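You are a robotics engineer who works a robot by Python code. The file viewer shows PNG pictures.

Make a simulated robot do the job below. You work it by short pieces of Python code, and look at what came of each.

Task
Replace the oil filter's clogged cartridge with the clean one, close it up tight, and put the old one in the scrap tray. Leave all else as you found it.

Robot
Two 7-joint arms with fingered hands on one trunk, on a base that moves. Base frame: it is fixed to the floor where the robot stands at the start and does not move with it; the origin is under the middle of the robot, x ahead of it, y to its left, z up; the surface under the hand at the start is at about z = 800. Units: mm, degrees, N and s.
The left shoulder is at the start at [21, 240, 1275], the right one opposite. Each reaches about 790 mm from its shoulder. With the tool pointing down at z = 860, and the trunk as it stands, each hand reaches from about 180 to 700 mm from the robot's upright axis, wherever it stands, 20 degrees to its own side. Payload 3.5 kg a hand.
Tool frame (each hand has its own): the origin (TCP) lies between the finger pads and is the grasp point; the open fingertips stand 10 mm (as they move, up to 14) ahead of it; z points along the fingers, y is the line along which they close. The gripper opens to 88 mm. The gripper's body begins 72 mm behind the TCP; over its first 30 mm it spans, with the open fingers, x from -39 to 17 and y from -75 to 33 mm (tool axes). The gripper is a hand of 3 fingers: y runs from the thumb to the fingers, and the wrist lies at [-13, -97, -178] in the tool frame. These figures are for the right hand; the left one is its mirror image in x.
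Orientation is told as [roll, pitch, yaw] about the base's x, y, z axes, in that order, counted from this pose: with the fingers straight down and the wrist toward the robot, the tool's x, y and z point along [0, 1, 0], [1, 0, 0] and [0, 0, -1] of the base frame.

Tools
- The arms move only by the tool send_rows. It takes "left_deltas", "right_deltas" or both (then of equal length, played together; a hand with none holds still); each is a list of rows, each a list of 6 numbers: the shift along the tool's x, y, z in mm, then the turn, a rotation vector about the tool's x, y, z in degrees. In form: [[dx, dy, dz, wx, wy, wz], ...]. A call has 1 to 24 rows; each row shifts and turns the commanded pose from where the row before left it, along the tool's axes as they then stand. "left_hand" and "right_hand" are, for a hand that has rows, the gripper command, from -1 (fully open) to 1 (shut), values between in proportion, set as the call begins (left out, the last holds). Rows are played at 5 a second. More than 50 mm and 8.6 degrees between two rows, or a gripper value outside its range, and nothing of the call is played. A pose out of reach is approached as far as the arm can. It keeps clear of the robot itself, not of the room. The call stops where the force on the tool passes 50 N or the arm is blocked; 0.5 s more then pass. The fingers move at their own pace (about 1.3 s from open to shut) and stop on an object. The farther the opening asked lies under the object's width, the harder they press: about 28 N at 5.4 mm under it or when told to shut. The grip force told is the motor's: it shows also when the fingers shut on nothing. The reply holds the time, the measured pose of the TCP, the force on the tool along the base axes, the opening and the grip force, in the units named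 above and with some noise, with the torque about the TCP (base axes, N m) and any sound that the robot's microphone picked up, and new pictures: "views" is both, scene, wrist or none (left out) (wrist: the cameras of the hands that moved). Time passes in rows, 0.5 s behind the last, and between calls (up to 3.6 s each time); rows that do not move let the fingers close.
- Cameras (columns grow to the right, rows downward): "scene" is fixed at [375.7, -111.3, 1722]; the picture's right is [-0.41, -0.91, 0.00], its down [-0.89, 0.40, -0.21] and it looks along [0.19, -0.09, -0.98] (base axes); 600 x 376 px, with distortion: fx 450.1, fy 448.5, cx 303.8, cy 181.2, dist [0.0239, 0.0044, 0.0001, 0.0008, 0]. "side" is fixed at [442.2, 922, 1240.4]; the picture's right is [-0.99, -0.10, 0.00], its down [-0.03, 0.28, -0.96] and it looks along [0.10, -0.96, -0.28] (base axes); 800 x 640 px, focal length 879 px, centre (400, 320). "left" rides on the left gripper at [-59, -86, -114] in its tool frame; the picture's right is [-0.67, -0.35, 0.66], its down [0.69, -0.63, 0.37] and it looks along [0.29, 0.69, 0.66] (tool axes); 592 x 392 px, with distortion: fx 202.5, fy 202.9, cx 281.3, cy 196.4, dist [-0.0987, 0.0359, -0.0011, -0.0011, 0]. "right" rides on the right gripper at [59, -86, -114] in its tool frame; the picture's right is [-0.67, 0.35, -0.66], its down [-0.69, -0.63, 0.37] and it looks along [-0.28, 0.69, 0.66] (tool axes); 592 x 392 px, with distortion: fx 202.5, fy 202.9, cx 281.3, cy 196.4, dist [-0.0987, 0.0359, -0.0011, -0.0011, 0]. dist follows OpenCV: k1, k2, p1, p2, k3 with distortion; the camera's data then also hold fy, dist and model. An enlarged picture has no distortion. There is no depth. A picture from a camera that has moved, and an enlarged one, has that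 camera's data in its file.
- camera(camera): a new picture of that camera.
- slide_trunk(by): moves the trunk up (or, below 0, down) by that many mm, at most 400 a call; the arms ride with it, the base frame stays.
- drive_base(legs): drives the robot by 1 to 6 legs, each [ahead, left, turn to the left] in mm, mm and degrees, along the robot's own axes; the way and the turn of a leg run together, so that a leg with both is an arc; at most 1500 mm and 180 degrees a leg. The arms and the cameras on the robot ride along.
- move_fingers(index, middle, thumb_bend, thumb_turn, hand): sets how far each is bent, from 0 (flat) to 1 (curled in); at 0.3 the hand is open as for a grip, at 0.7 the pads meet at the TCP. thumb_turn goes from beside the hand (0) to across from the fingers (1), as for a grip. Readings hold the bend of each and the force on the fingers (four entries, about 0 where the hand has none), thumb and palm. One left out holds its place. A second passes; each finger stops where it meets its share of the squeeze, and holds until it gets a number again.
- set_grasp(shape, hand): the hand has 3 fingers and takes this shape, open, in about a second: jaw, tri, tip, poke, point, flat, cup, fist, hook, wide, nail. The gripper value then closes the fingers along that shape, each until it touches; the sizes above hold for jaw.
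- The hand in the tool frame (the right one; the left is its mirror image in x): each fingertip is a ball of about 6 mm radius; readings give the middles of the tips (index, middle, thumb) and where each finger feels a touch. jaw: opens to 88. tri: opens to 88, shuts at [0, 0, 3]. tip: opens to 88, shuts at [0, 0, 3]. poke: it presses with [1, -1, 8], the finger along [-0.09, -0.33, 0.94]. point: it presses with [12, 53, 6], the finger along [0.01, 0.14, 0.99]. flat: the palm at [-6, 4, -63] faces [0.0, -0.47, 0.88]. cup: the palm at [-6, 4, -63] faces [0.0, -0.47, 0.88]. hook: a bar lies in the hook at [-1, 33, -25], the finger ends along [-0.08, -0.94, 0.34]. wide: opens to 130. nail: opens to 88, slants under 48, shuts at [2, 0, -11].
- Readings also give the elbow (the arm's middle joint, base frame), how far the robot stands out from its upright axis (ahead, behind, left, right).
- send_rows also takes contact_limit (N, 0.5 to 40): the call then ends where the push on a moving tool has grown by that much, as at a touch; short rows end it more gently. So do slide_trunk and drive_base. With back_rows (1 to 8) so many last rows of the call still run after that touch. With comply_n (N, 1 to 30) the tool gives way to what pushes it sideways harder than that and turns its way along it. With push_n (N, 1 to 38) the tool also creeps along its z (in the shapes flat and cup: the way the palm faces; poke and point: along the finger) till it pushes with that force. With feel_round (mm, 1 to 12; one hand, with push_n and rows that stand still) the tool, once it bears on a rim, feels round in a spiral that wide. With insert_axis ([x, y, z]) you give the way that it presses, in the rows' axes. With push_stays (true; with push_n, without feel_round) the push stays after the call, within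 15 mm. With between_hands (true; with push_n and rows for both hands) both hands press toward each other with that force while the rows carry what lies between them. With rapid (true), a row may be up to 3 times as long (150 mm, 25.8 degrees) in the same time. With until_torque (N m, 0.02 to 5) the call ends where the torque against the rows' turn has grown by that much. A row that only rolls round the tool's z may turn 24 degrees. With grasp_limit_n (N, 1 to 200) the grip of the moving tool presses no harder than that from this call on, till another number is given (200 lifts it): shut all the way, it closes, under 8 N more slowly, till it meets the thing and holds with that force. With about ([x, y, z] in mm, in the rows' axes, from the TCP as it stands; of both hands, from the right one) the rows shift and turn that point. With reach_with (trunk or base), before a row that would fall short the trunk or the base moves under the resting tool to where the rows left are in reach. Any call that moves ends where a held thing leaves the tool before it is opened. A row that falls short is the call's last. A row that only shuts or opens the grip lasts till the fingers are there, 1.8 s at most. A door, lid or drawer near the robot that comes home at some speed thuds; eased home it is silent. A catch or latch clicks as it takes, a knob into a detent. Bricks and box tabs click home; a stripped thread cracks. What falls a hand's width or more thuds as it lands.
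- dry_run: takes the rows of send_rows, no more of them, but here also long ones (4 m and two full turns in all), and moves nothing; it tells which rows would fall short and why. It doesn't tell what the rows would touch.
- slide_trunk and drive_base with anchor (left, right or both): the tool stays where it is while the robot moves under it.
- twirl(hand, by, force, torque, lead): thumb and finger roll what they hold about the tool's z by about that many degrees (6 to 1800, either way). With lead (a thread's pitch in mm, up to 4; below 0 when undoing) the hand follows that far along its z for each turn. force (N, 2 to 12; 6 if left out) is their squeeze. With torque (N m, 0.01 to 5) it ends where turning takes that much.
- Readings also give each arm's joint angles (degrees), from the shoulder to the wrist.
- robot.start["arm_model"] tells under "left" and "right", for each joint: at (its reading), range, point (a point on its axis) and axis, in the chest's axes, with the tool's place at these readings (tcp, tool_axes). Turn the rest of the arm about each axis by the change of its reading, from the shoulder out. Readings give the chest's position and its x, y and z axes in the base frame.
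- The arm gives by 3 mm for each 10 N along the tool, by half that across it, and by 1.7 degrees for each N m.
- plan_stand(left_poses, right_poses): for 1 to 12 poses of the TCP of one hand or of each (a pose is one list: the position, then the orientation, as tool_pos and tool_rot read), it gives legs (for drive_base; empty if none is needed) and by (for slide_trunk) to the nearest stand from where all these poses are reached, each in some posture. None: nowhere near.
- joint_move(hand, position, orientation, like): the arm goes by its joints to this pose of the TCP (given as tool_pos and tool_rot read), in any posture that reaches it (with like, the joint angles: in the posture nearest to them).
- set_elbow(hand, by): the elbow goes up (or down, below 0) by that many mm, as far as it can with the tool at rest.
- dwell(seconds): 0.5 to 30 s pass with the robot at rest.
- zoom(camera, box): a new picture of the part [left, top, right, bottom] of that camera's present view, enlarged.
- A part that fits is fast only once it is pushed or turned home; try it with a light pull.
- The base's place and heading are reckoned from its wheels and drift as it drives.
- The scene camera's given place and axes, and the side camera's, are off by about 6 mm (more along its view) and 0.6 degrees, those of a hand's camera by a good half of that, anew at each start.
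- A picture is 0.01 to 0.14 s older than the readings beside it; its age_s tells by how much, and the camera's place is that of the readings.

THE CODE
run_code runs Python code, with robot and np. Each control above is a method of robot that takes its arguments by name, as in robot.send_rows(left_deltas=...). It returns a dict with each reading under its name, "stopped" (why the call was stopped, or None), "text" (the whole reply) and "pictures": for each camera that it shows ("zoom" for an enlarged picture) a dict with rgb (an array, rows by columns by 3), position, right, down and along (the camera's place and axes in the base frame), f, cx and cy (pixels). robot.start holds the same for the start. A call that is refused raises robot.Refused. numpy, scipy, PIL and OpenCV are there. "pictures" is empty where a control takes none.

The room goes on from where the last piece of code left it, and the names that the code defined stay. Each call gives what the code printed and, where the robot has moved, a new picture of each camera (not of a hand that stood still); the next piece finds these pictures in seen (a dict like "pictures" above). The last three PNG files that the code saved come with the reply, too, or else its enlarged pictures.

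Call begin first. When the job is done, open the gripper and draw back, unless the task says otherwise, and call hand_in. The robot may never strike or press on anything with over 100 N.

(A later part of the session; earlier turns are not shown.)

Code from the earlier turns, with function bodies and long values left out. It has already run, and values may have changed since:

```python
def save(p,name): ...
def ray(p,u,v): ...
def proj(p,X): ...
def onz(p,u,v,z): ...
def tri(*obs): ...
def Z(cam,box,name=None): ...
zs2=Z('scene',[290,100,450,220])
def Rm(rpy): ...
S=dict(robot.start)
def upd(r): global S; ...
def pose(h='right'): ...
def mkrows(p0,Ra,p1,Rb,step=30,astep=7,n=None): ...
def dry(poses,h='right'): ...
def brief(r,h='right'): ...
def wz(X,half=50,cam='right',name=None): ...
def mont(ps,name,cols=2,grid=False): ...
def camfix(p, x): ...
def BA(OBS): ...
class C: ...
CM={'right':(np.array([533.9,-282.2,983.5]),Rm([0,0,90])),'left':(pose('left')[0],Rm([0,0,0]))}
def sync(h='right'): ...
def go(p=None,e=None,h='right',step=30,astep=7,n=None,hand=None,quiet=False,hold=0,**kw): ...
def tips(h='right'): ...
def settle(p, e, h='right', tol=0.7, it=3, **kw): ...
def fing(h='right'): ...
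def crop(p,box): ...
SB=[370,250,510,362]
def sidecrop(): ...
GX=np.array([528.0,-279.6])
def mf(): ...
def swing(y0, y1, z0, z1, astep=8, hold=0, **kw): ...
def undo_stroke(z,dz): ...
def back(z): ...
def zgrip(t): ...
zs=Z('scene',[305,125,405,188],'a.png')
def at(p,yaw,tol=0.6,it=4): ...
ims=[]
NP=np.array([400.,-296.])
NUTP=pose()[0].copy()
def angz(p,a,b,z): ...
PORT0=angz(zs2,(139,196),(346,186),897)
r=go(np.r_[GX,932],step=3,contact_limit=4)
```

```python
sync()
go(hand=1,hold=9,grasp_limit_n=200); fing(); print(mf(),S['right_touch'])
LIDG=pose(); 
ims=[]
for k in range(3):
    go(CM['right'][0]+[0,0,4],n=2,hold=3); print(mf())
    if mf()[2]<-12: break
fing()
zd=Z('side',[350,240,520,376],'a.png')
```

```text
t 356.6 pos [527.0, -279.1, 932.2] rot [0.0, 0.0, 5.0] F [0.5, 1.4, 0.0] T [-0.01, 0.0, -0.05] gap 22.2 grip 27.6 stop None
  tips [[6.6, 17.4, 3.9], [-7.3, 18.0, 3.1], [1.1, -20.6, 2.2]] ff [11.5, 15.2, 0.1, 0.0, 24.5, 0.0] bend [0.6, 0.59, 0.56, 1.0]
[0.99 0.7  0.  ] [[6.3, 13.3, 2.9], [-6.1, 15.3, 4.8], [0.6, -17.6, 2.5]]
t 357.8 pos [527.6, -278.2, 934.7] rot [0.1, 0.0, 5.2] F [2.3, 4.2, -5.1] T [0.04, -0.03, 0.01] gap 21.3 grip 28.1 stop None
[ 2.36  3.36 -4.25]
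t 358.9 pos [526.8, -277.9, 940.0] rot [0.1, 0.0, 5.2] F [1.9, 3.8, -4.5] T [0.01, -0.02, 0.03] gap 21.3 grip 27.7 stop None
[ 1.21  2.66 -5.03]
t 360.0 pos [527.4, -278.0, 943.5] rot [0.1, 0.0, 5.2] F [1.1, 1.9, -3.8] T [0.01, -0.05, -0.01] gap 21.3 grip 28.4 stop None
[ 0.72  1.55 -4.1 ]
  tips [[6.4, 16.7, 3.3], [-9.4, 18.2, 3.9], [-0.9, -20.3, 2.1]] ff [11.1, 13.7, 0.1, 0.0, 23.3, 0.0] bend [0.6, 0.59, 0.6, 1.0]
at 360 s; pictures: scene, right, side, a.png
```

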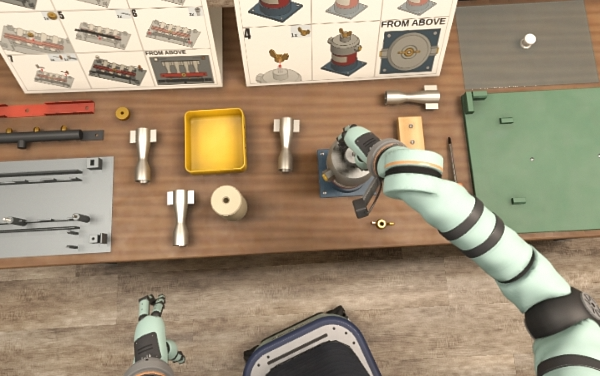

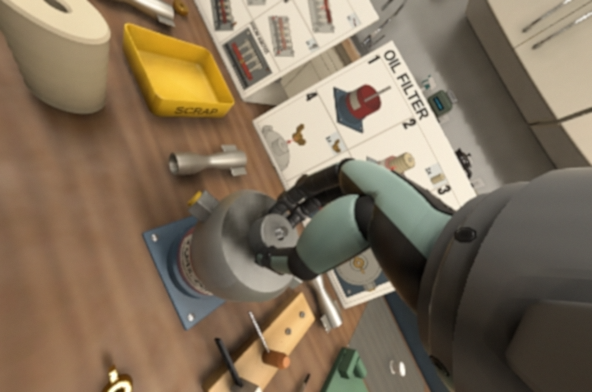

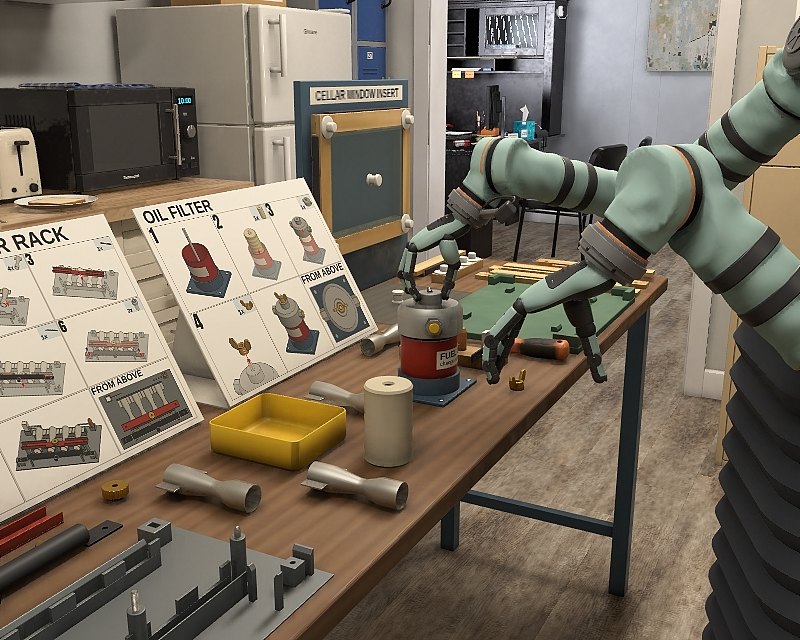

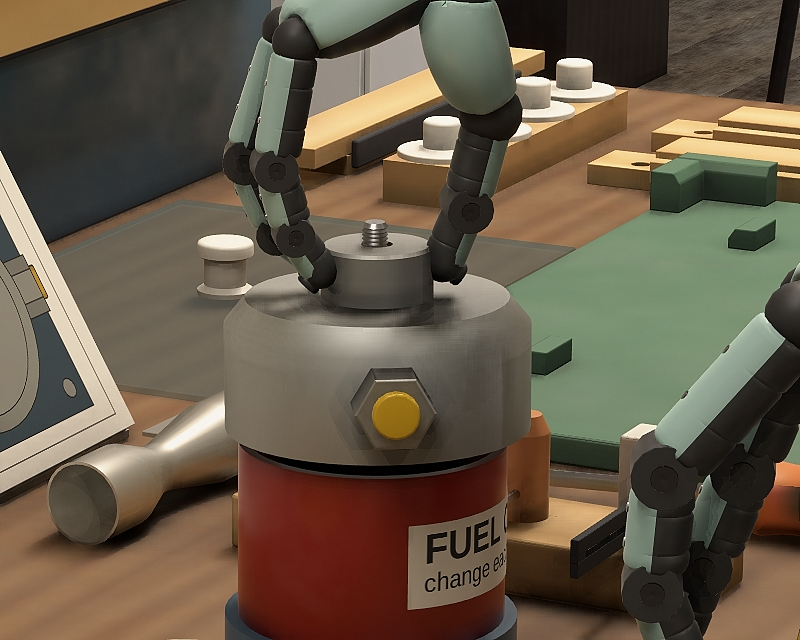

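```python
for k in range(6):
    f=mf()
    go(CM['right'][0]+np.r_[np.clip(f[:2]*0.25,-1,1),15],n=4,hold=2); print(mf())
    if mf()[2]<-12 or S['stopped']: break
fing()
zd=Z('side',[340,210,540,370],'a.png')
```

```text
t 361.3 pos [526.7, -277.0, 958.0] rot [0.0, 0.0, 5.2] F [2.7, 2.7, -4.5] T [0.04, -0.07, 0.01] gap 21.3 grip 28.3 stop None
[ 1.81  1.92 -4.25]
t 362.6 pos [527.0, -279.5, 974.4] rot [0.1, 0.0, 5.2] F [-0.3, 0.8, -3.4] T [0.03, -0.01, -0.02] gap 21.3 grip 28.3 stop None
[ 0.03  0.02 -3.82]
t 363.9 pos [527.7, -280.1, 989.9] rot [0.1, 0.0, 5.2] F [0.3, 0.5, -3.1] T [0.04, -0.01, 0.02] gap 21.3 grip 28.6 stop None
[-0.27  0.11 -4.03]
t 365.2 pos [527.7, -279.7, 1006.3] rot [0.1, 0.0, 5.2] F [-0.2, 0.1, -4.5] T [0.0, 0.01, 0.01] gap 21.2 grip 28.2 stop None
[ 0.17  0.08 -4.  ]
t 366.5 pos [528.9, -277.8, 1022.3] rot [0.0, 0.1, 5.2] F [0.2, -0.4, -3.9] T [-0.02, 0.03, 0.02] gap 21.2 grip 27.7 stop None
[ 0.23 -0.08 -3.76]
t 367.9 pos [528.1, -279.6, 1033.3] rot [0.1, 0.0, 5.2] F [-0.5, -0.4, -3.7] T [0.02, 0.0, 0.01] gap 21.1 grip 28.4 stop None
[-0.04 -0.19 -3.64]
  tips [[7.7, 14.8, 2.2], [-5.9, 18.9, 4.6], [-5.0, -21.1, 2.2]] ff [12.2, 16.7, 0.1, 0.1, 26.5, 0.0] bend [0.62, 0.58, 0.6, 1.0]
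at 368 s; pictures: scene, right, side, a.png
```

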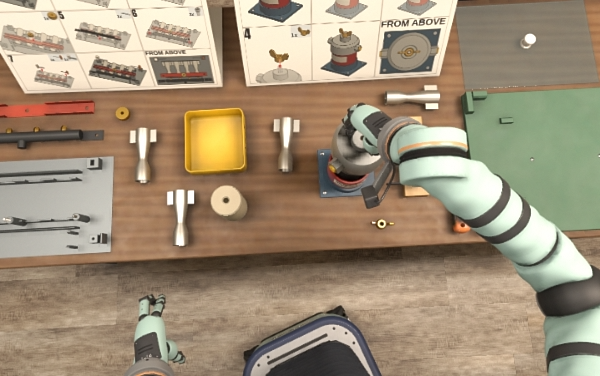

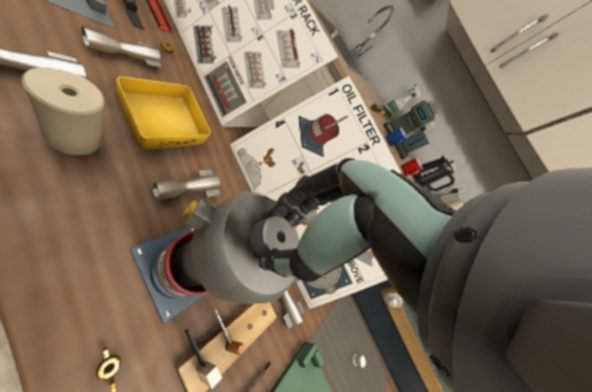

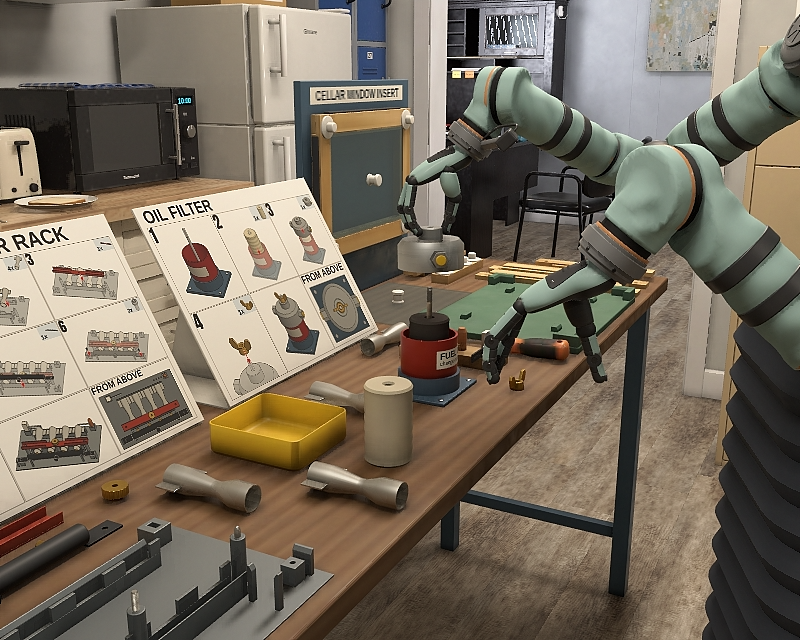

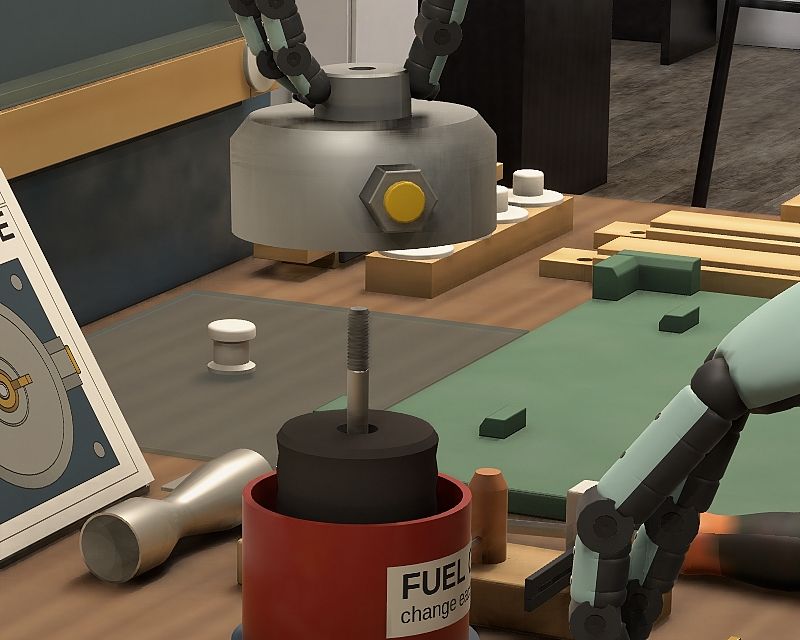

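```python
LP=np.array([508.,-130.])
go([*LP,1025],[0,0,30],step=25,astep=6,grasp_limit_n=20); fing()
go([*LP,880],[0,0,55],step=25,astep=6); fing()
r=go([*LP,845],step=3,contact_limit=3); fing(); print(mf())
w=wz(pose()[0],half=80,name='b.png')
zd=Z('side',[340,300,540,460],'a.png')
```

```text
t 369.9 pos [508.1, -129.5, 1025.8] rot [-0.4, 0.1, 30.3] F [-0.5, -0.5, -3.8] T [0.01, 0.0, -0.03] gap 21.0 grip 19.9 stop None
  tips [[6.5, 15.5, 3.5], [-4.7, 17.2, 4.0], [-0.4, -21.0, 2.2]] ff [9.8, 10.7, 0.0, 0.0, 18.4, 0.0] bend [0.61, 0.59, 0.55, 1.0]
t 371.5 pos [510.2, -130.5, 878.9] rot [0.1, 0.2, 55.1] F [0.2, 0.0, -3.9] T [0.01, -0.01, -0.01] gap 21.0 grip 20.6 stop None
  tips [[6.5, 15.5, 3.5], [-4.7, 17.2, 4.0], [-0.4, -21.0, 2.2]] ff [9.5, 10.7, 0.0, 0.0, 18.3, 0.0] bend [0.61, 0.59, 0.55, 1.0]
t 374.2 pos [508.7, -130.3, 854.6] rot [0.1, 0.2, 54.9] F [-0.1, -0.1, -3.9] T [0.01, -0.05, 0.03] gap 22.4 grip 19.8 stop stopped in row 11 (right hand): the force on the tool changed by as much as was asked; the commanded pose now lies on the row's line, as far along as the tool got
  tips [[6.5, 15.5, 3.5], [-4.7, 17.2, 4.0], [0.6, -20.9, 1.8]] ff [8.8, 11.8, 0.0, 0.0, 18.5, 0.0] bend [0.61, 0.59, 0.55, 1.0]
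[-0.04 -0.19 -3.64]
at 374 s; pictures: scene, right, side, b.png, a.png
```

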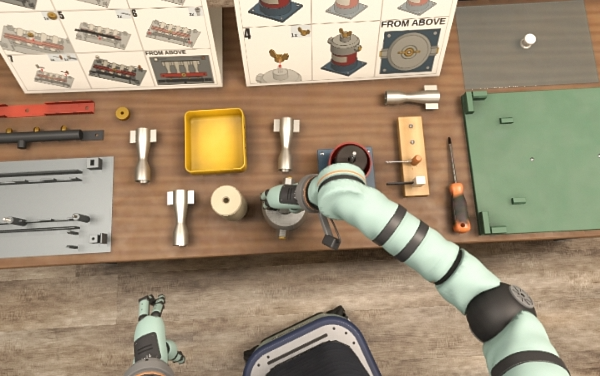

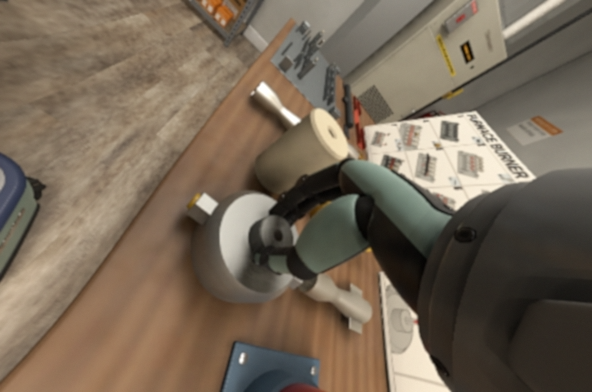

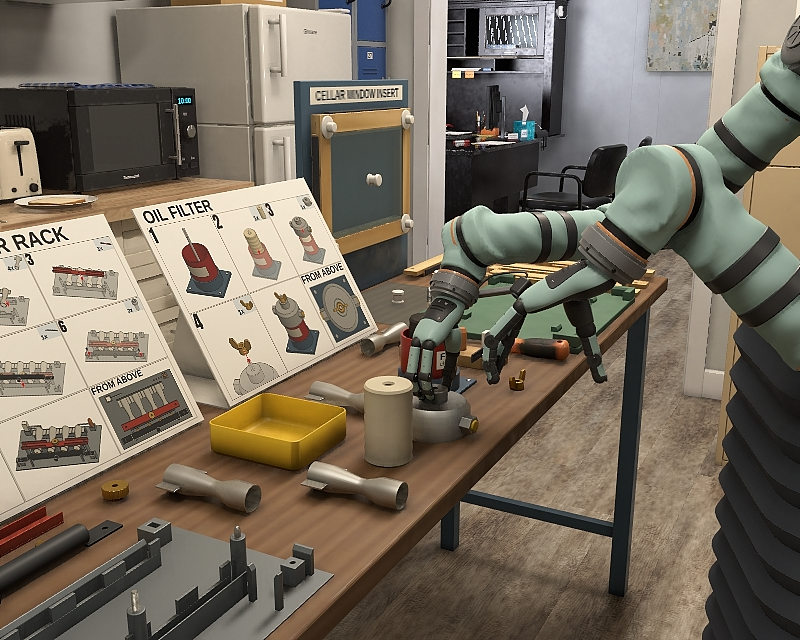

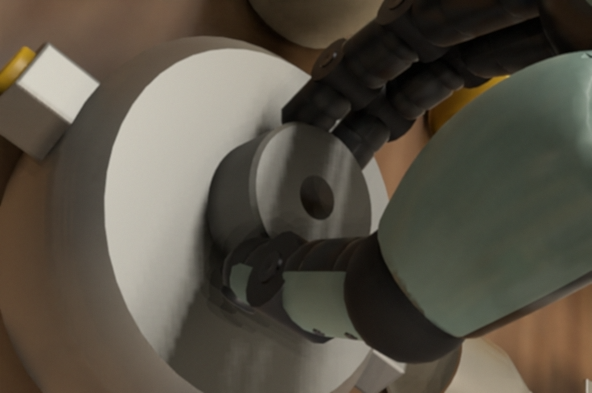

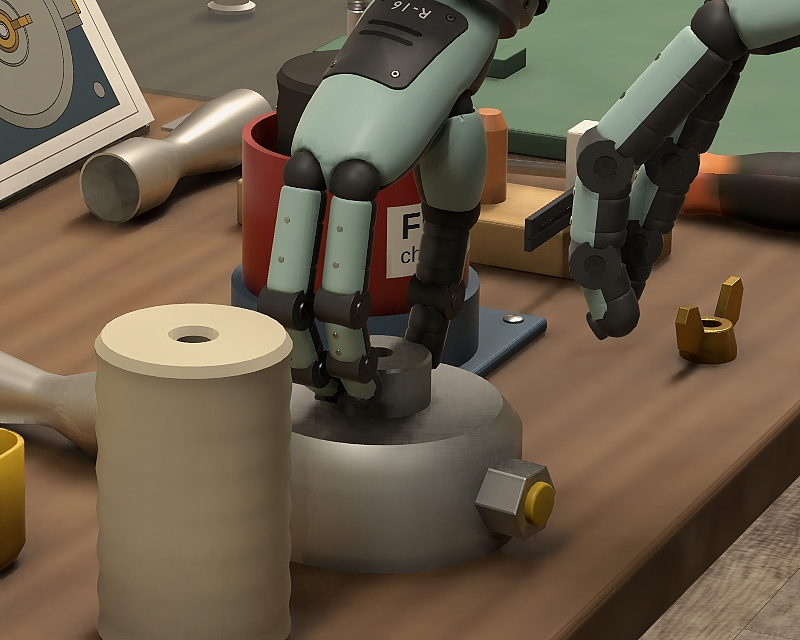

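```python
for k in range(4):
    go(CM['right'][0]+[0,0,-0.8],hold=3); print(mf())
    if mf()[2]>-1.5: break
LIDP=pose(); print(LIDP)
go(hand=-0.25,hold=4)
sync(); go(CM['right'][0]+[0,0,30],step=8,quiet=True)
go([*LP,1020],[0,0,30],step=30)
go([470,-300,1020],[0,0,-10],hold=2)
w=wz([*GX,905],half=60,name='b.png')
zd=Z('side',SB,'a.png')
zs=Z('scene',[200,130,400,255],'c.png')
```

```text
t 375.1 pos [508.0, -130.3, 854.5] rot [0.1, 0.2, 54.9] F [0.3, -0.5, -1.9] T [0.0, 0.01, 0.01] gap 22.3 grip 20.0 stop None
[ 0.25 -0.2  -1.52]
t 376.0 pos [508.4, -129.8, 854.4] rot [0.1, 0.2, 54.9] F [-0.9, -0.4, -0.9] T [0.03, -0.02, 0.01] gap 22.4 grip 19.7 stop None
[-0.27 -0.28 -1.66]
t 376.9 pos [508.3, -129.8, 854.4] rot [0.1, 0.2, 54.9] F [-1.5, 0.0, -1.5] T [-0.02, -0.02, -0.03] gap 22.4 grip 20.0 stop None
[-0.68 -0.18 -1.09]
(array([ 508.3, -129.8,  854.4]), array([ 0.1,  0.2, 54.9]))
t 379.1 pos [509.5, -130.6, 852.6] rot [0.1, 0.2, 54.9] F [0.2, 0.0, 0.9] T [0.0, -0.02, 0.03] gap 53.6 grip 0.2 stop None
t 381.7 pos [505.6, -130.1, 1019.8] rot [-0.3, -0.2, 30.4] F [0.3, 0.9, 0.4] T [0.02, 0.02, 0.02] gap 53.4 grip 0.0 stop None
t 383.6 pos [469.4, -298.3, 1021.3] rot [0.3, -0.2, -9.9] F [-0.2, 0.4, -0.1] T [-0.02, 0.0, 0.0] gap 53.4 grip 0.0 stop None
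at 384 s; pictures: scene, right, side, b.png, a.png, c.png
```

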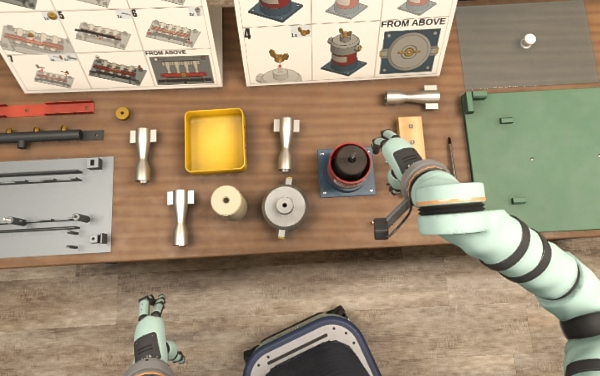

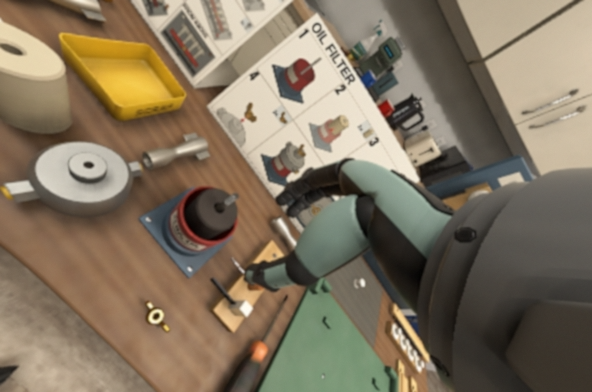

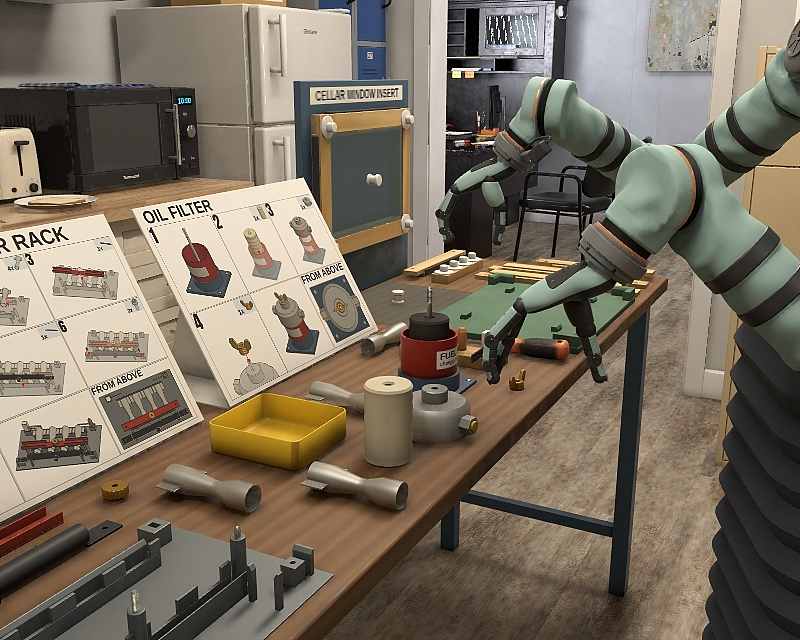

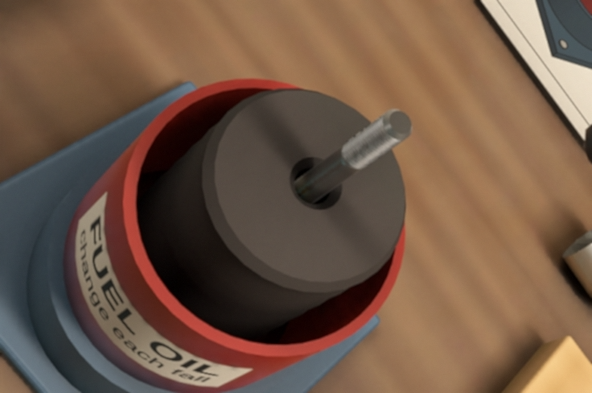

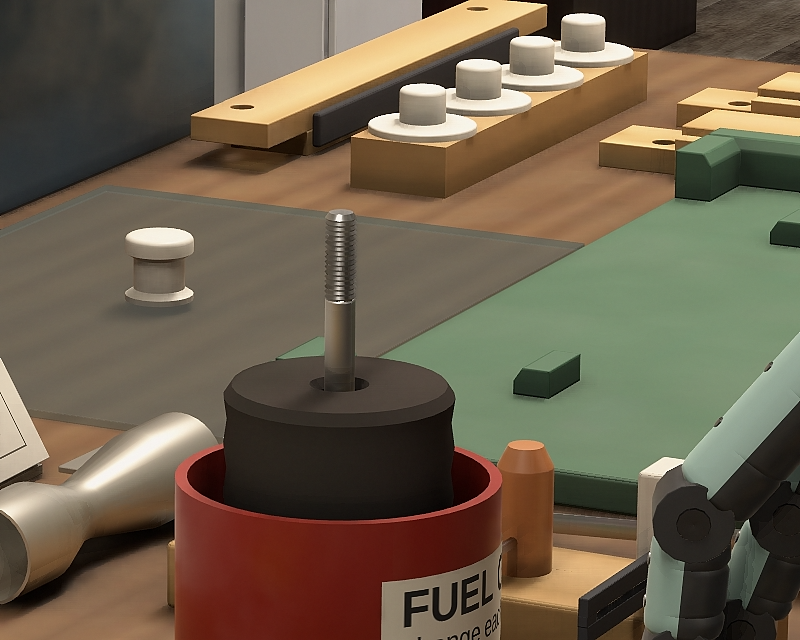

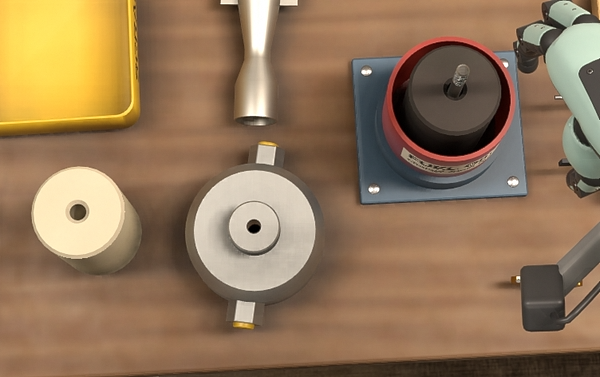

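```python
print(dry([([*GX,1055],[0,0,12]),([620,-120,1040],[0,0,12]),([682,-51,980],[0,0,12]),([682,-51,885],[0,0,12])]))
upd(robot.set_grasp(shape='tri',hand='right'))
go([*GX,985],[0,0,12],hand=-1)
go([*GX,925],step=15,hold=1,contact_limit=4)
at(np.r_[GX,920],12,tol=1.2,it=2)
r=go(np.r_[GX,900],step=3,contact_limit=3)
zd=Z('side',[350,240,520,376],'a.png')
w=wz([*GX,915],half=70,name='b.png')
```

```text
right hand would fall short: row 4 (row 4: the arm is stretched; short by 67.0 mm and 0.0 degrees; the last pose is in reach with the trunk moved by -150.0 mm; with reach_with the robot looks for a place from which the rows are in reach)
right fingertips at the last pose, as now bent (base frame): [[711.0, -38.0, 878.0], [714.0, -53.0, 877.0], [646.0, -60.0, 879.0]]
t 385.7 pos [526.7, -278.7, 985.3] rot [0.0, 0.1, 12.4] F [-0.4, -0.5, -0.2] T [-0.01, 0.01, 0.01] gap 82.0 grip 0.0 stop None
t 388.7 pos [527.1, -279.8, 925.4] rot [0.0, 0.1, 12.1] F [0.0, 0.2, -0.2] T [-0.05, 0.02, 0.03] gap 82.0 grip 0.1 stop None
at [ 527.1 -280.5  918.7] [ 0.   0.1 11.6]
t 393.0 pos [528.6, -279.5, 899.4] rot [0.1, 0.1, 11.6] F [-0.2, 0.4, 0.2] T [-0.01, 0.0, -0.01] gap 82.0 grip 0.1 stop None
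at 394 s; pictures: scene, right, side, a.png, b.png
```

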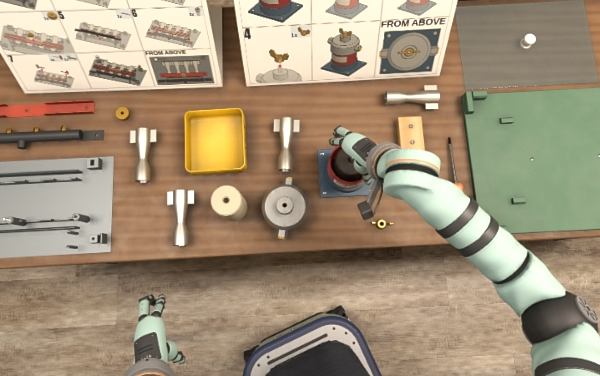

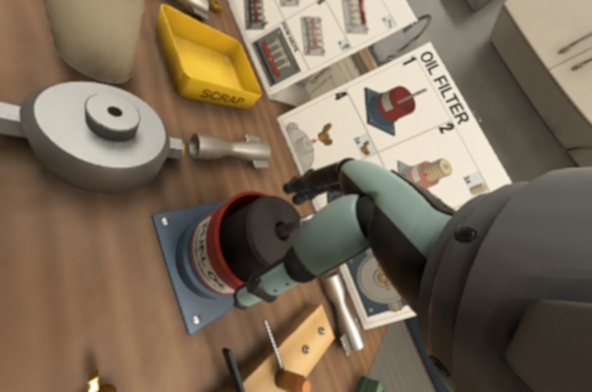

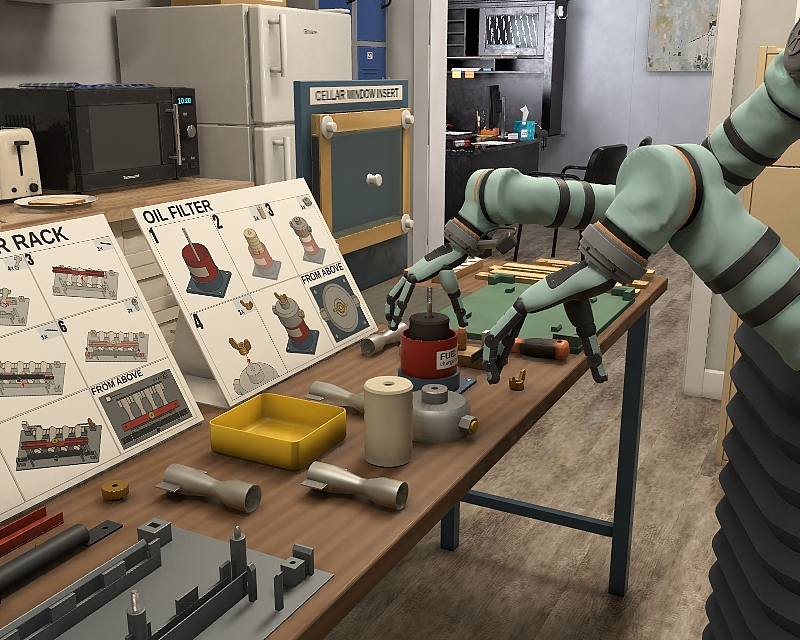

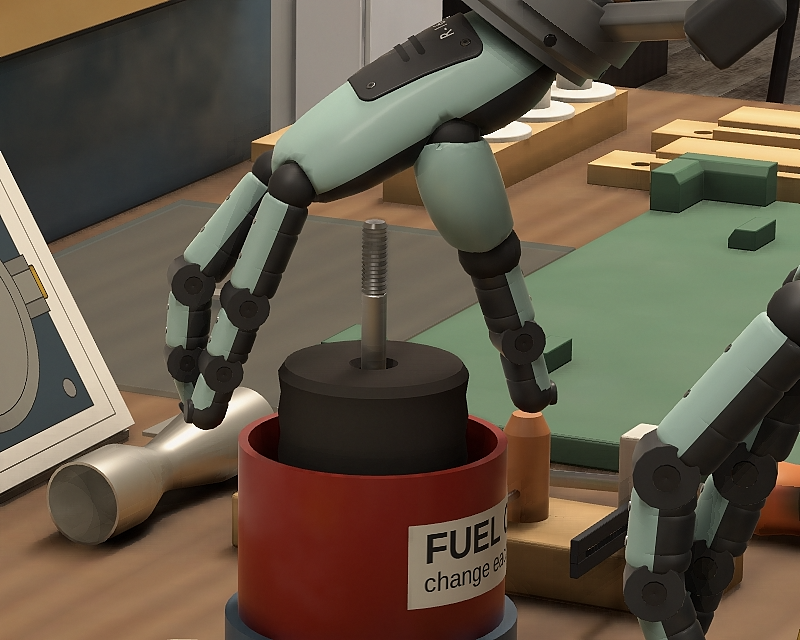

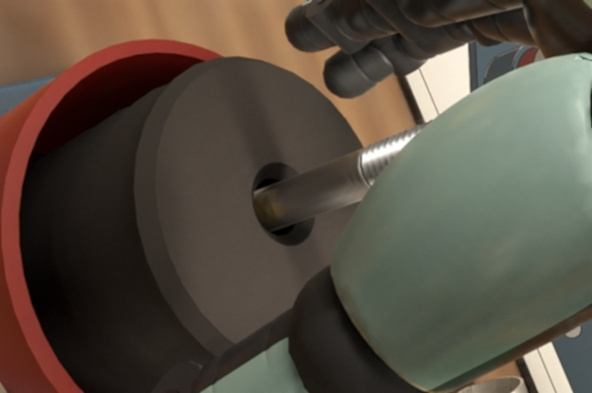

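```python
sync()
go(hand=1,hold=8,grasp_limit_n=18); fing(); print(mf(),S['right_touch'])
OLDG=pose()
for k in range(9):
    f=mf()
    go(CM['right'][0]+np.r_[np.clip(f[:2]*0.25,-1,1),5 if k==0 else 20],n=4,hold=2); print(mf())
    if mf()[2]<-10 or S['stopped']: break
fing()
zd=Z('side',[320,170,570,370],'a.png')
```

```text
t 398.9 pos [528.6, -279.6, 899.4] rot [0.0, 0.1, 11.6] F [0.7, -0.3, -0.6] T [-0.01, 0.02, 0.04] gap 48.4 grip 18.1 stop None
  tips [[7.4, 29.4, 3.1], [-7.6, 29.0, 3.2], [0.0, -33.1, 3.0]] ff [9.4, 8.1, 0.1, 0.0, 17.1, 0.0] bend [0.48, 0.49, 0.48, 1.0]
[ 0.02 -0.05  0.13] [[7.1, 26.5, 3.0], [-6.4, 25.6, 2.6], [0.4, -28.8, 3.2]]
t 400.2 pos [530.5, -280.4, 904.7] rot [0.0, 0.1, 11.6] F [0.0, -0.4, -0.5] T [-0.01, -0.03, 0.02] gap 48.4 grip 18.2 stop None
[ 0.13  0.   -1.16]
t 401.5 pos [528.4, -279.2, 925.4] rot [0.0, 0.1, 11.6] F [0.9, 0.3, -0.5] T [-0.02, 0.0, -0.02] gap 48.3 grip 17.9 stop None
[ 0.11 -0.03 -0.96]
t 403.2 pos [529.2, -280.5, 945.9] rot [0.0, 0.1, 11.6] F [0.0, -0.9, -1.5] T [0.02, 0.01, -0.01] gap 46.5 grip 18.5 stop None
[-0.04  0.33 -1.2 ]
t 404.5 pos [528.6, -281.5, 965.7] rot [0.1, 0.1, 11.6] F [0.2, 0.3, -0.9] T [-0.02, 0.0, 0.02] gap 46.1 grip 18.4 stop None
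[-0.22 -0.01 -1.  ]
t 405.9 pos [530.3, -281.0, 985.4] rot [0.0, 0.1, 11.6] F [0.3, -0.6, -1.5] T [-0.03, 0.01, 0.02] gap 46.1 grip 18.5 stop None
[-0.55  0.04 -1.32]
t 407.4 pos [528.8, -280.7, 1005.7] rot [0.0, 0.1, 11.6] F [-0.1, 0.7, -0.9] T [0.0, 0.02, -0.02] gap 46.1 grip 18.0 stop None
[ 0.33  0.05 -1.49]
t 408.7 pos [528.5, -280.2, 1025.1] rot [0.0, 0.1, 11.6] F [-0.3, -0.1, -0.8] T [0.0, 0.04, 0.02] gap 46.1 grip 17.9 stop None
[-0.21 -0.03 -1.4 ]
t 410.0 pos [527.9, -279.8, 1046.9] rot [0.1, 0.1, 11.6] F [0.4, -0.9, -1.3] T [0.02, 0.02, -0.03] gap 46.1 grip 18.1 stop None
[-0.22 -0.29 -0.92]
t 411.3 pos [530.3, -281.5, 1065.0] rot [0.0, 0.1, 11.6] F [-0.3, 0.0, -1.4] T [0.02, 0.02, 0.0] gap 46.0 grip 17.9 stop None
[ 0.03 -0.3  -0.9 ]
  tips [[7.2, 30.5, 3.6], [-7.6, 29.0, 3.2], [-0.4, -31.5, 1.2]] ff [9.1, 9.1, 0.1, 0.0, 17.4, 0.0] bend [0.48, 0.49, 0.52, 1.0]
at 411 s; pictures: scene, right, side, a.png
```

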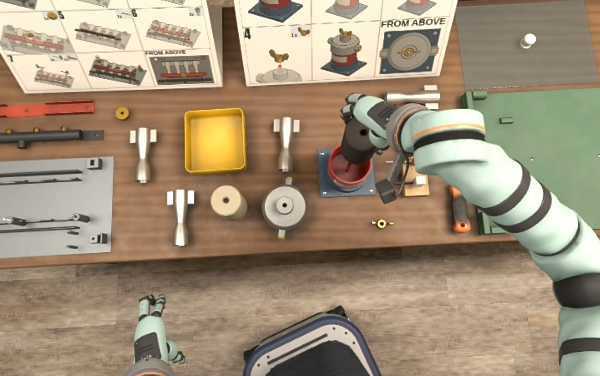

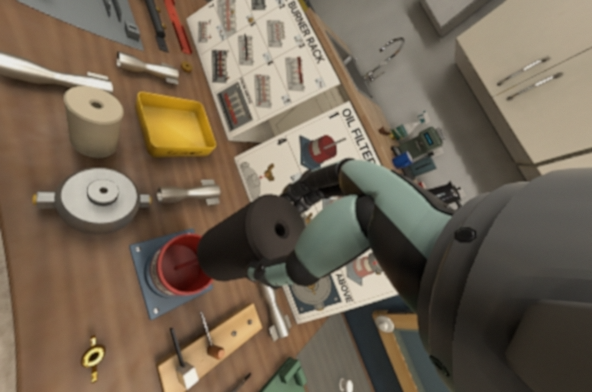

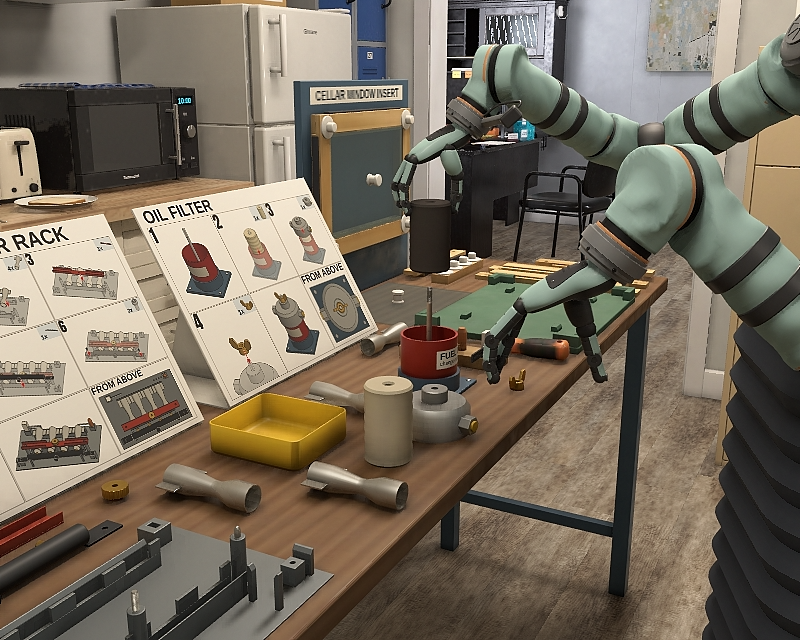

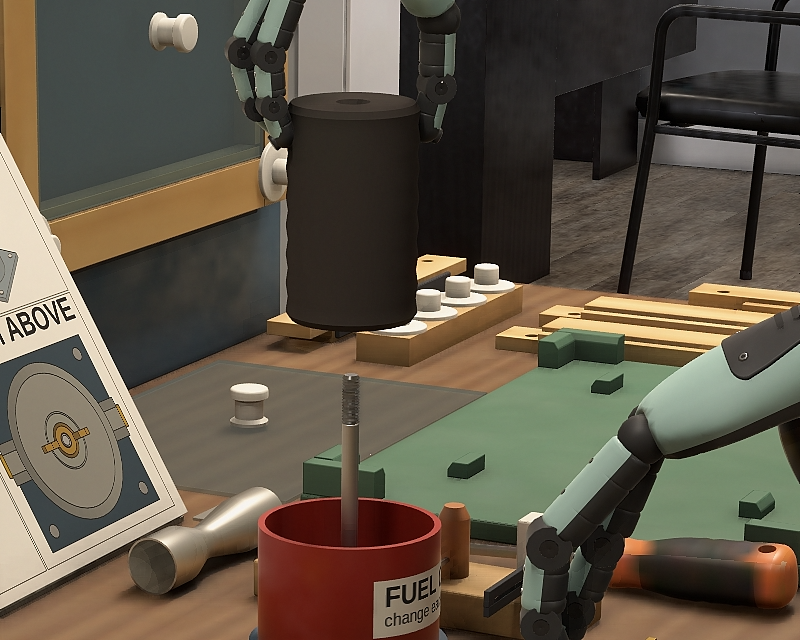

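```python
go([600,-150,1050],[0,0,12],step=25); fing()
r=upd(robot.slide_trunk(by=-150,anchor='both')); brief(r); print(r['left_tool_pos'],r['left_elbow'],r['right_elbow'],r['chest position'],r['trunk travel left (down, up)'])
sync(); sync('left')
print(dry([([686,-53,1000],[0,0,12]),([686,-53,885],[0,0,12])]))
```

```text
t 413.3 pos [601.5, -148.2, 1051.1] rot [0.2, -0.5, 12.1] F [-1.0, -0.8, -1.2] T [0.03, 0.04, 0.01] gap 45.8 grip 18.2 stop None
  tips [[7.2, 30.5, 3.6], [-8.5, 28.5, 2.9], [1.3, -32.9, 2.1]] ff [9.0, 8.2, 0.0, 0.0, 16.6, 0.0] bend [0.48, 0.49, 0.52, 0.99]
t 414.2 pos [601.5, -149.7, 1049.5] rot [0.2, -0.5, 12.1] F [0.8, -0.7, -1.1] T [-0.03, -0.02, 0.0] gap 45.8 grip 18.4 stop None
[386.3, 120.9, 967.8] [68.7, 189.0, 973.3] [282.6, -335.4, 1128.4] [-16.6, 0.3, 1268.0] [-339.0, 115.0]
right hand would fall short: row 2 (row 2: the arm is stretched; short by 67.0 mm and 0.0 degrees; the last pose is in reach with the trunk moved by -150.0 mm; with reach_with the robot looks for a place from which the rows are in reach)
right fingertips at the last pose, as now bent (base frame): [[712.0, -39.0, 881.0], [714.0, -54.0, 882.0], [653.0, -59.0, 884.0]]
at 414 s; pictures: scene, right, side
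```

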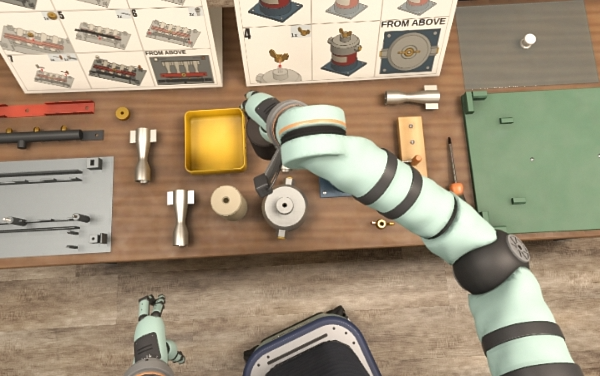

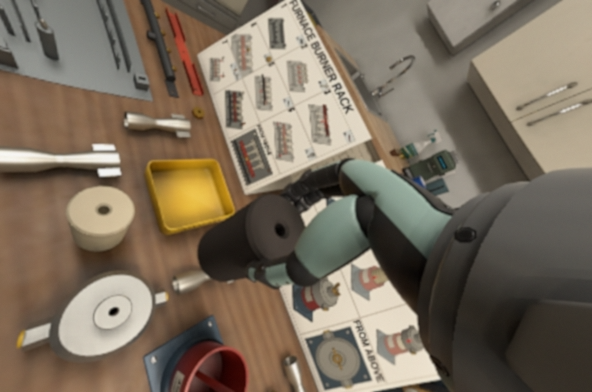

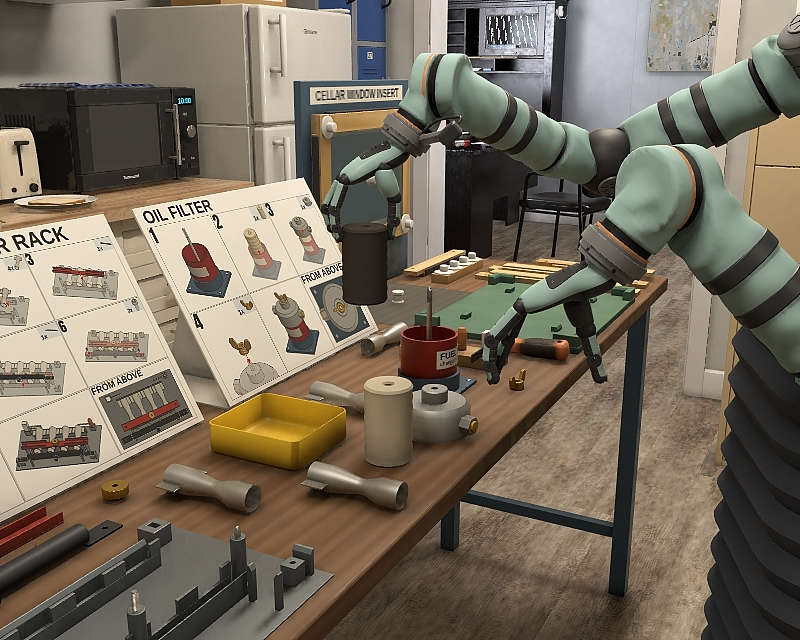

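```python
print(r['text'][:400]); print(r['text'][-400:])
r=go([380,270,1060],[0,0,0],h='left')
```

```text
time_s: 414.2
left_tool_pos: [386.3, 120.9, 967.8]
left_tool_rot: [0.1, 0.0, 0.0]
left_ft_force: [-0.2, 1.0, -0.2]
left_wrist_torque: [0.02, 0.03, -0.01]
left_finger_gap: 87.7
left_grip_force: 0.1
left_shape: jaw
left_bend: [0.3, 0.3, 0.3, 0.97]
left_finger forces: [0.0, 0.0, 0.1, 0.1, 0.1, 0.0]
left_fingertips: [[-5.0, 49.1, 2.3], [8.7, 49.8, 2.7], [0.2, -50.7, 1.1]]
left_joint angles: [5.7, -8.3
5, 26.7, 3.9], [-5.7, 25.9, 2.8], [0.5, -28.5, 2.3]]
right_joint angles: [52.8, 29.3, -26.8, 84.4, 64.0, -96.8, 54.3]
right_elbow: [282.6, -335.4, 1128.4]
trunk travel left (down, up): [-339.0, 115.0]
robot x, y, heading: [1.1, 2.2, -0.2]
stands out: [660.0, 237.0, 301.0, 411.0]
chest position: [-16.6, 0.3, 1268.0]
chest axes: [[0.9993, 0.0, -0.0375], [0.0, 1.0, 0.0005], [0.0375, -0.0005, 0.9993]]
t 416.5 pos [381.5, 272.4, 1058.7] rot [0.0, 0.0, 0.0] F [0.4, 0.1, -0.2] T [-0.03, 0.02, 0.04] gap 87.7 grip 0.0 stop None
at 417 s; pictures: scene, left, side
```

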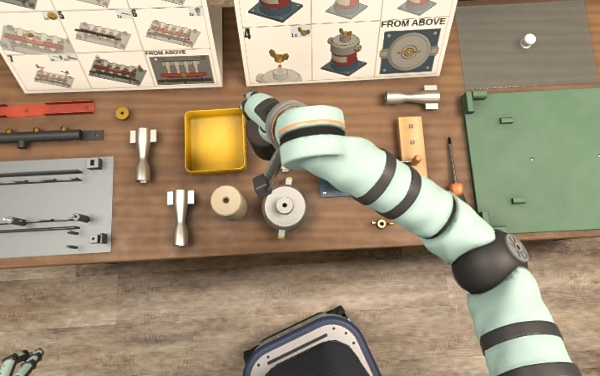

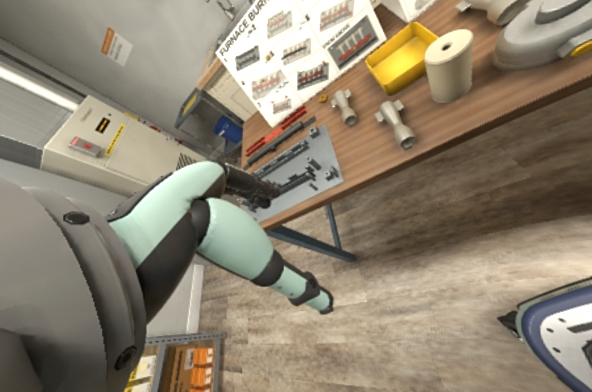

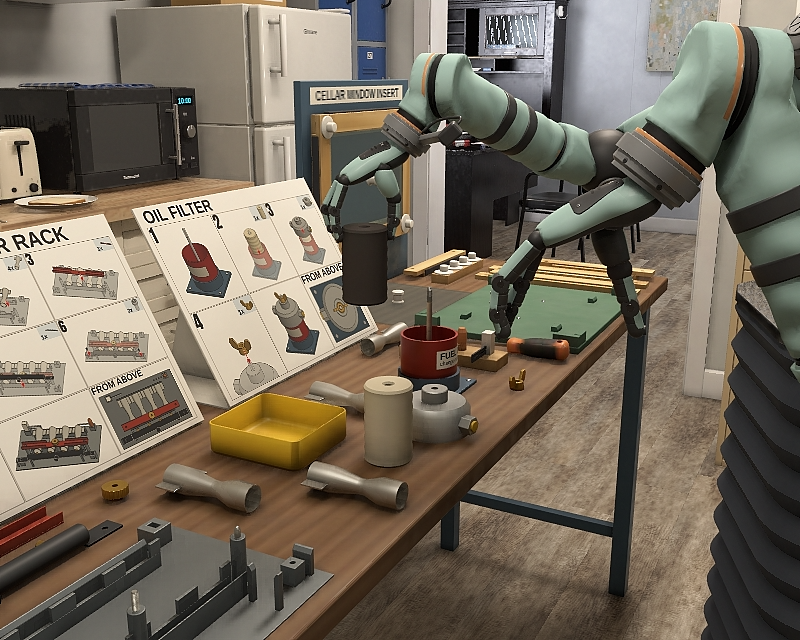

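```python
go([630,-100,1020],[0,0,12],step=25)
r=upd(robot.slide_trunk(by=-100,anchor='right')); brief(r); print(r['left_tool_pos'],r['left_elbow'],r['right_elbow'],r['chest position'],r['trunk travel left (down, up)'])
print([l for l in r['text'].split('\n') if not l.startswith(('left_','right_'))])
sync(); sync('left')
print(dry([([686,-53,1000],[0,0,12]),([686,-53,885],[0,0,12])]))
```

```text
t 417.7 pos [628.9, -99.0, 1022.8] rot [-0.3, 0.3, 12.2] F [-0.6, -0.3, -0.9] T [0.03, 0.0, 0.0] gap 45.8 grip 17.8 stop None
t 419.9 pos [630.4, -97.1, 1023.3] rot [-0.3, 0.2, 12.2] F [0.6, -0.5, -1.2] T [0.01, -0.01, 0.0] gap 45.6 grip 17.6 stop None
[380.2, 272.0, 954.3] [131.2, 503.2, 1032.4] [342.0, -294.1, 1063.5] [11.5, 0.9, 1162.8] [-239.0, 215.0]
['time_s: 419.9', 'trunk travel left (down, up): [-239.0, 215.0]', 'robot x, y, heading: [1.1, 2.2, -0.2]', 'stands out: [688.0, 237.0, 579.0, 366.0]', 'chest position: [11.5, 0.9, 1162.8]', 'chest axes: [[0.992, -0.0001, -0.1263], [0.0, 1.0, -0.0008], [0.1263, 0.0008, 0.992]]']
every row is in reach
right fingertips at the last pose, as now bent (base frame): [[712.0, -42.0, 880.0], [715.0, -57.0, 881.0], [652.0, -61.0, 883.0]]
at 420 s; pictures: scene, right, left, side
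```

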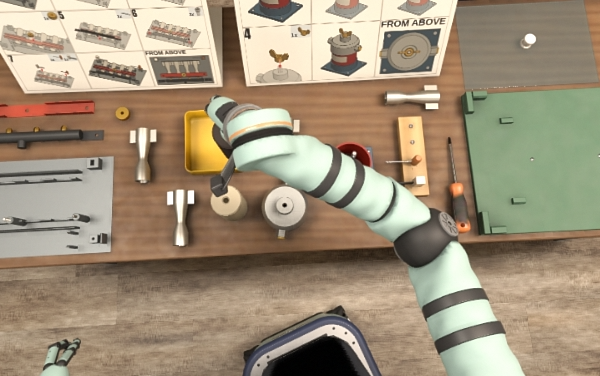

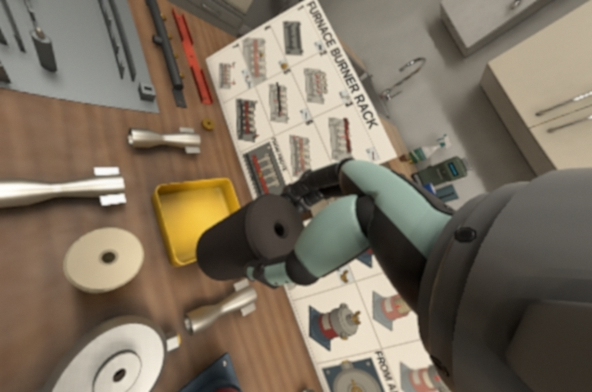

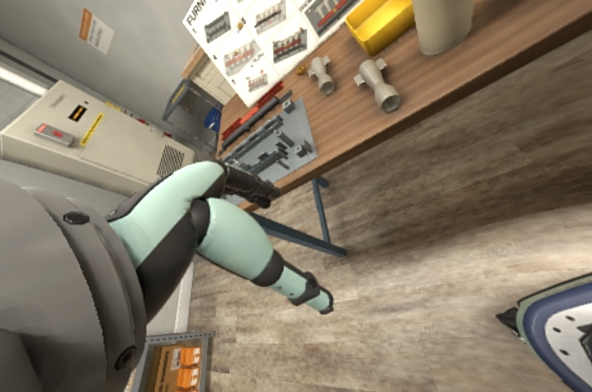

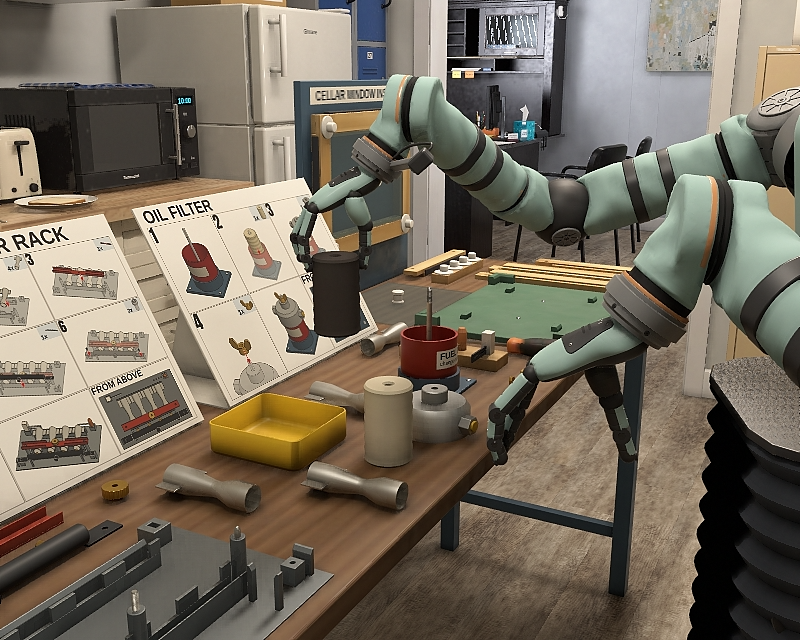

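```python
TP=np.array([689.,-54.])
go([*TP,1000],[0,0,12],step=20); 
r=go([*TP,935],step=15,contact_limit=4); print(r['right_elbow']); fing()
zd=Z('side',[180,230,430,490],'a.png')
```

```text
t 421.3 pos [686.1, -56.2, 1000.8] rot [-0.2, 0.1, 11.7] F [0.3, -0.6, -0.9] T [0.0, 0.02, 0.0] gap 45.5 grip 17.8 stop None
t 424.9 pos [688.5, -56.4, 932.9] rot [-0.2, 0.0, 11.7] F [0.3, -0.4, -0.7] T [0.01, 0.0, 0.0] gap 46.0 grip 18.2 stop None
[348.9, -237.0, 1064.4]
  tips [[7.2, 30.5, 3.6], [-8.5, 28.5, 2.9], [-0.2, -33.6, 2.3]] ff [9.0, 8.2, 0.0, 0.1, 16.6, 0.0] bend [0.48, 0.49, 0.51, 0.99]
at 425 s; pictures: scene, right, side, a.png
```

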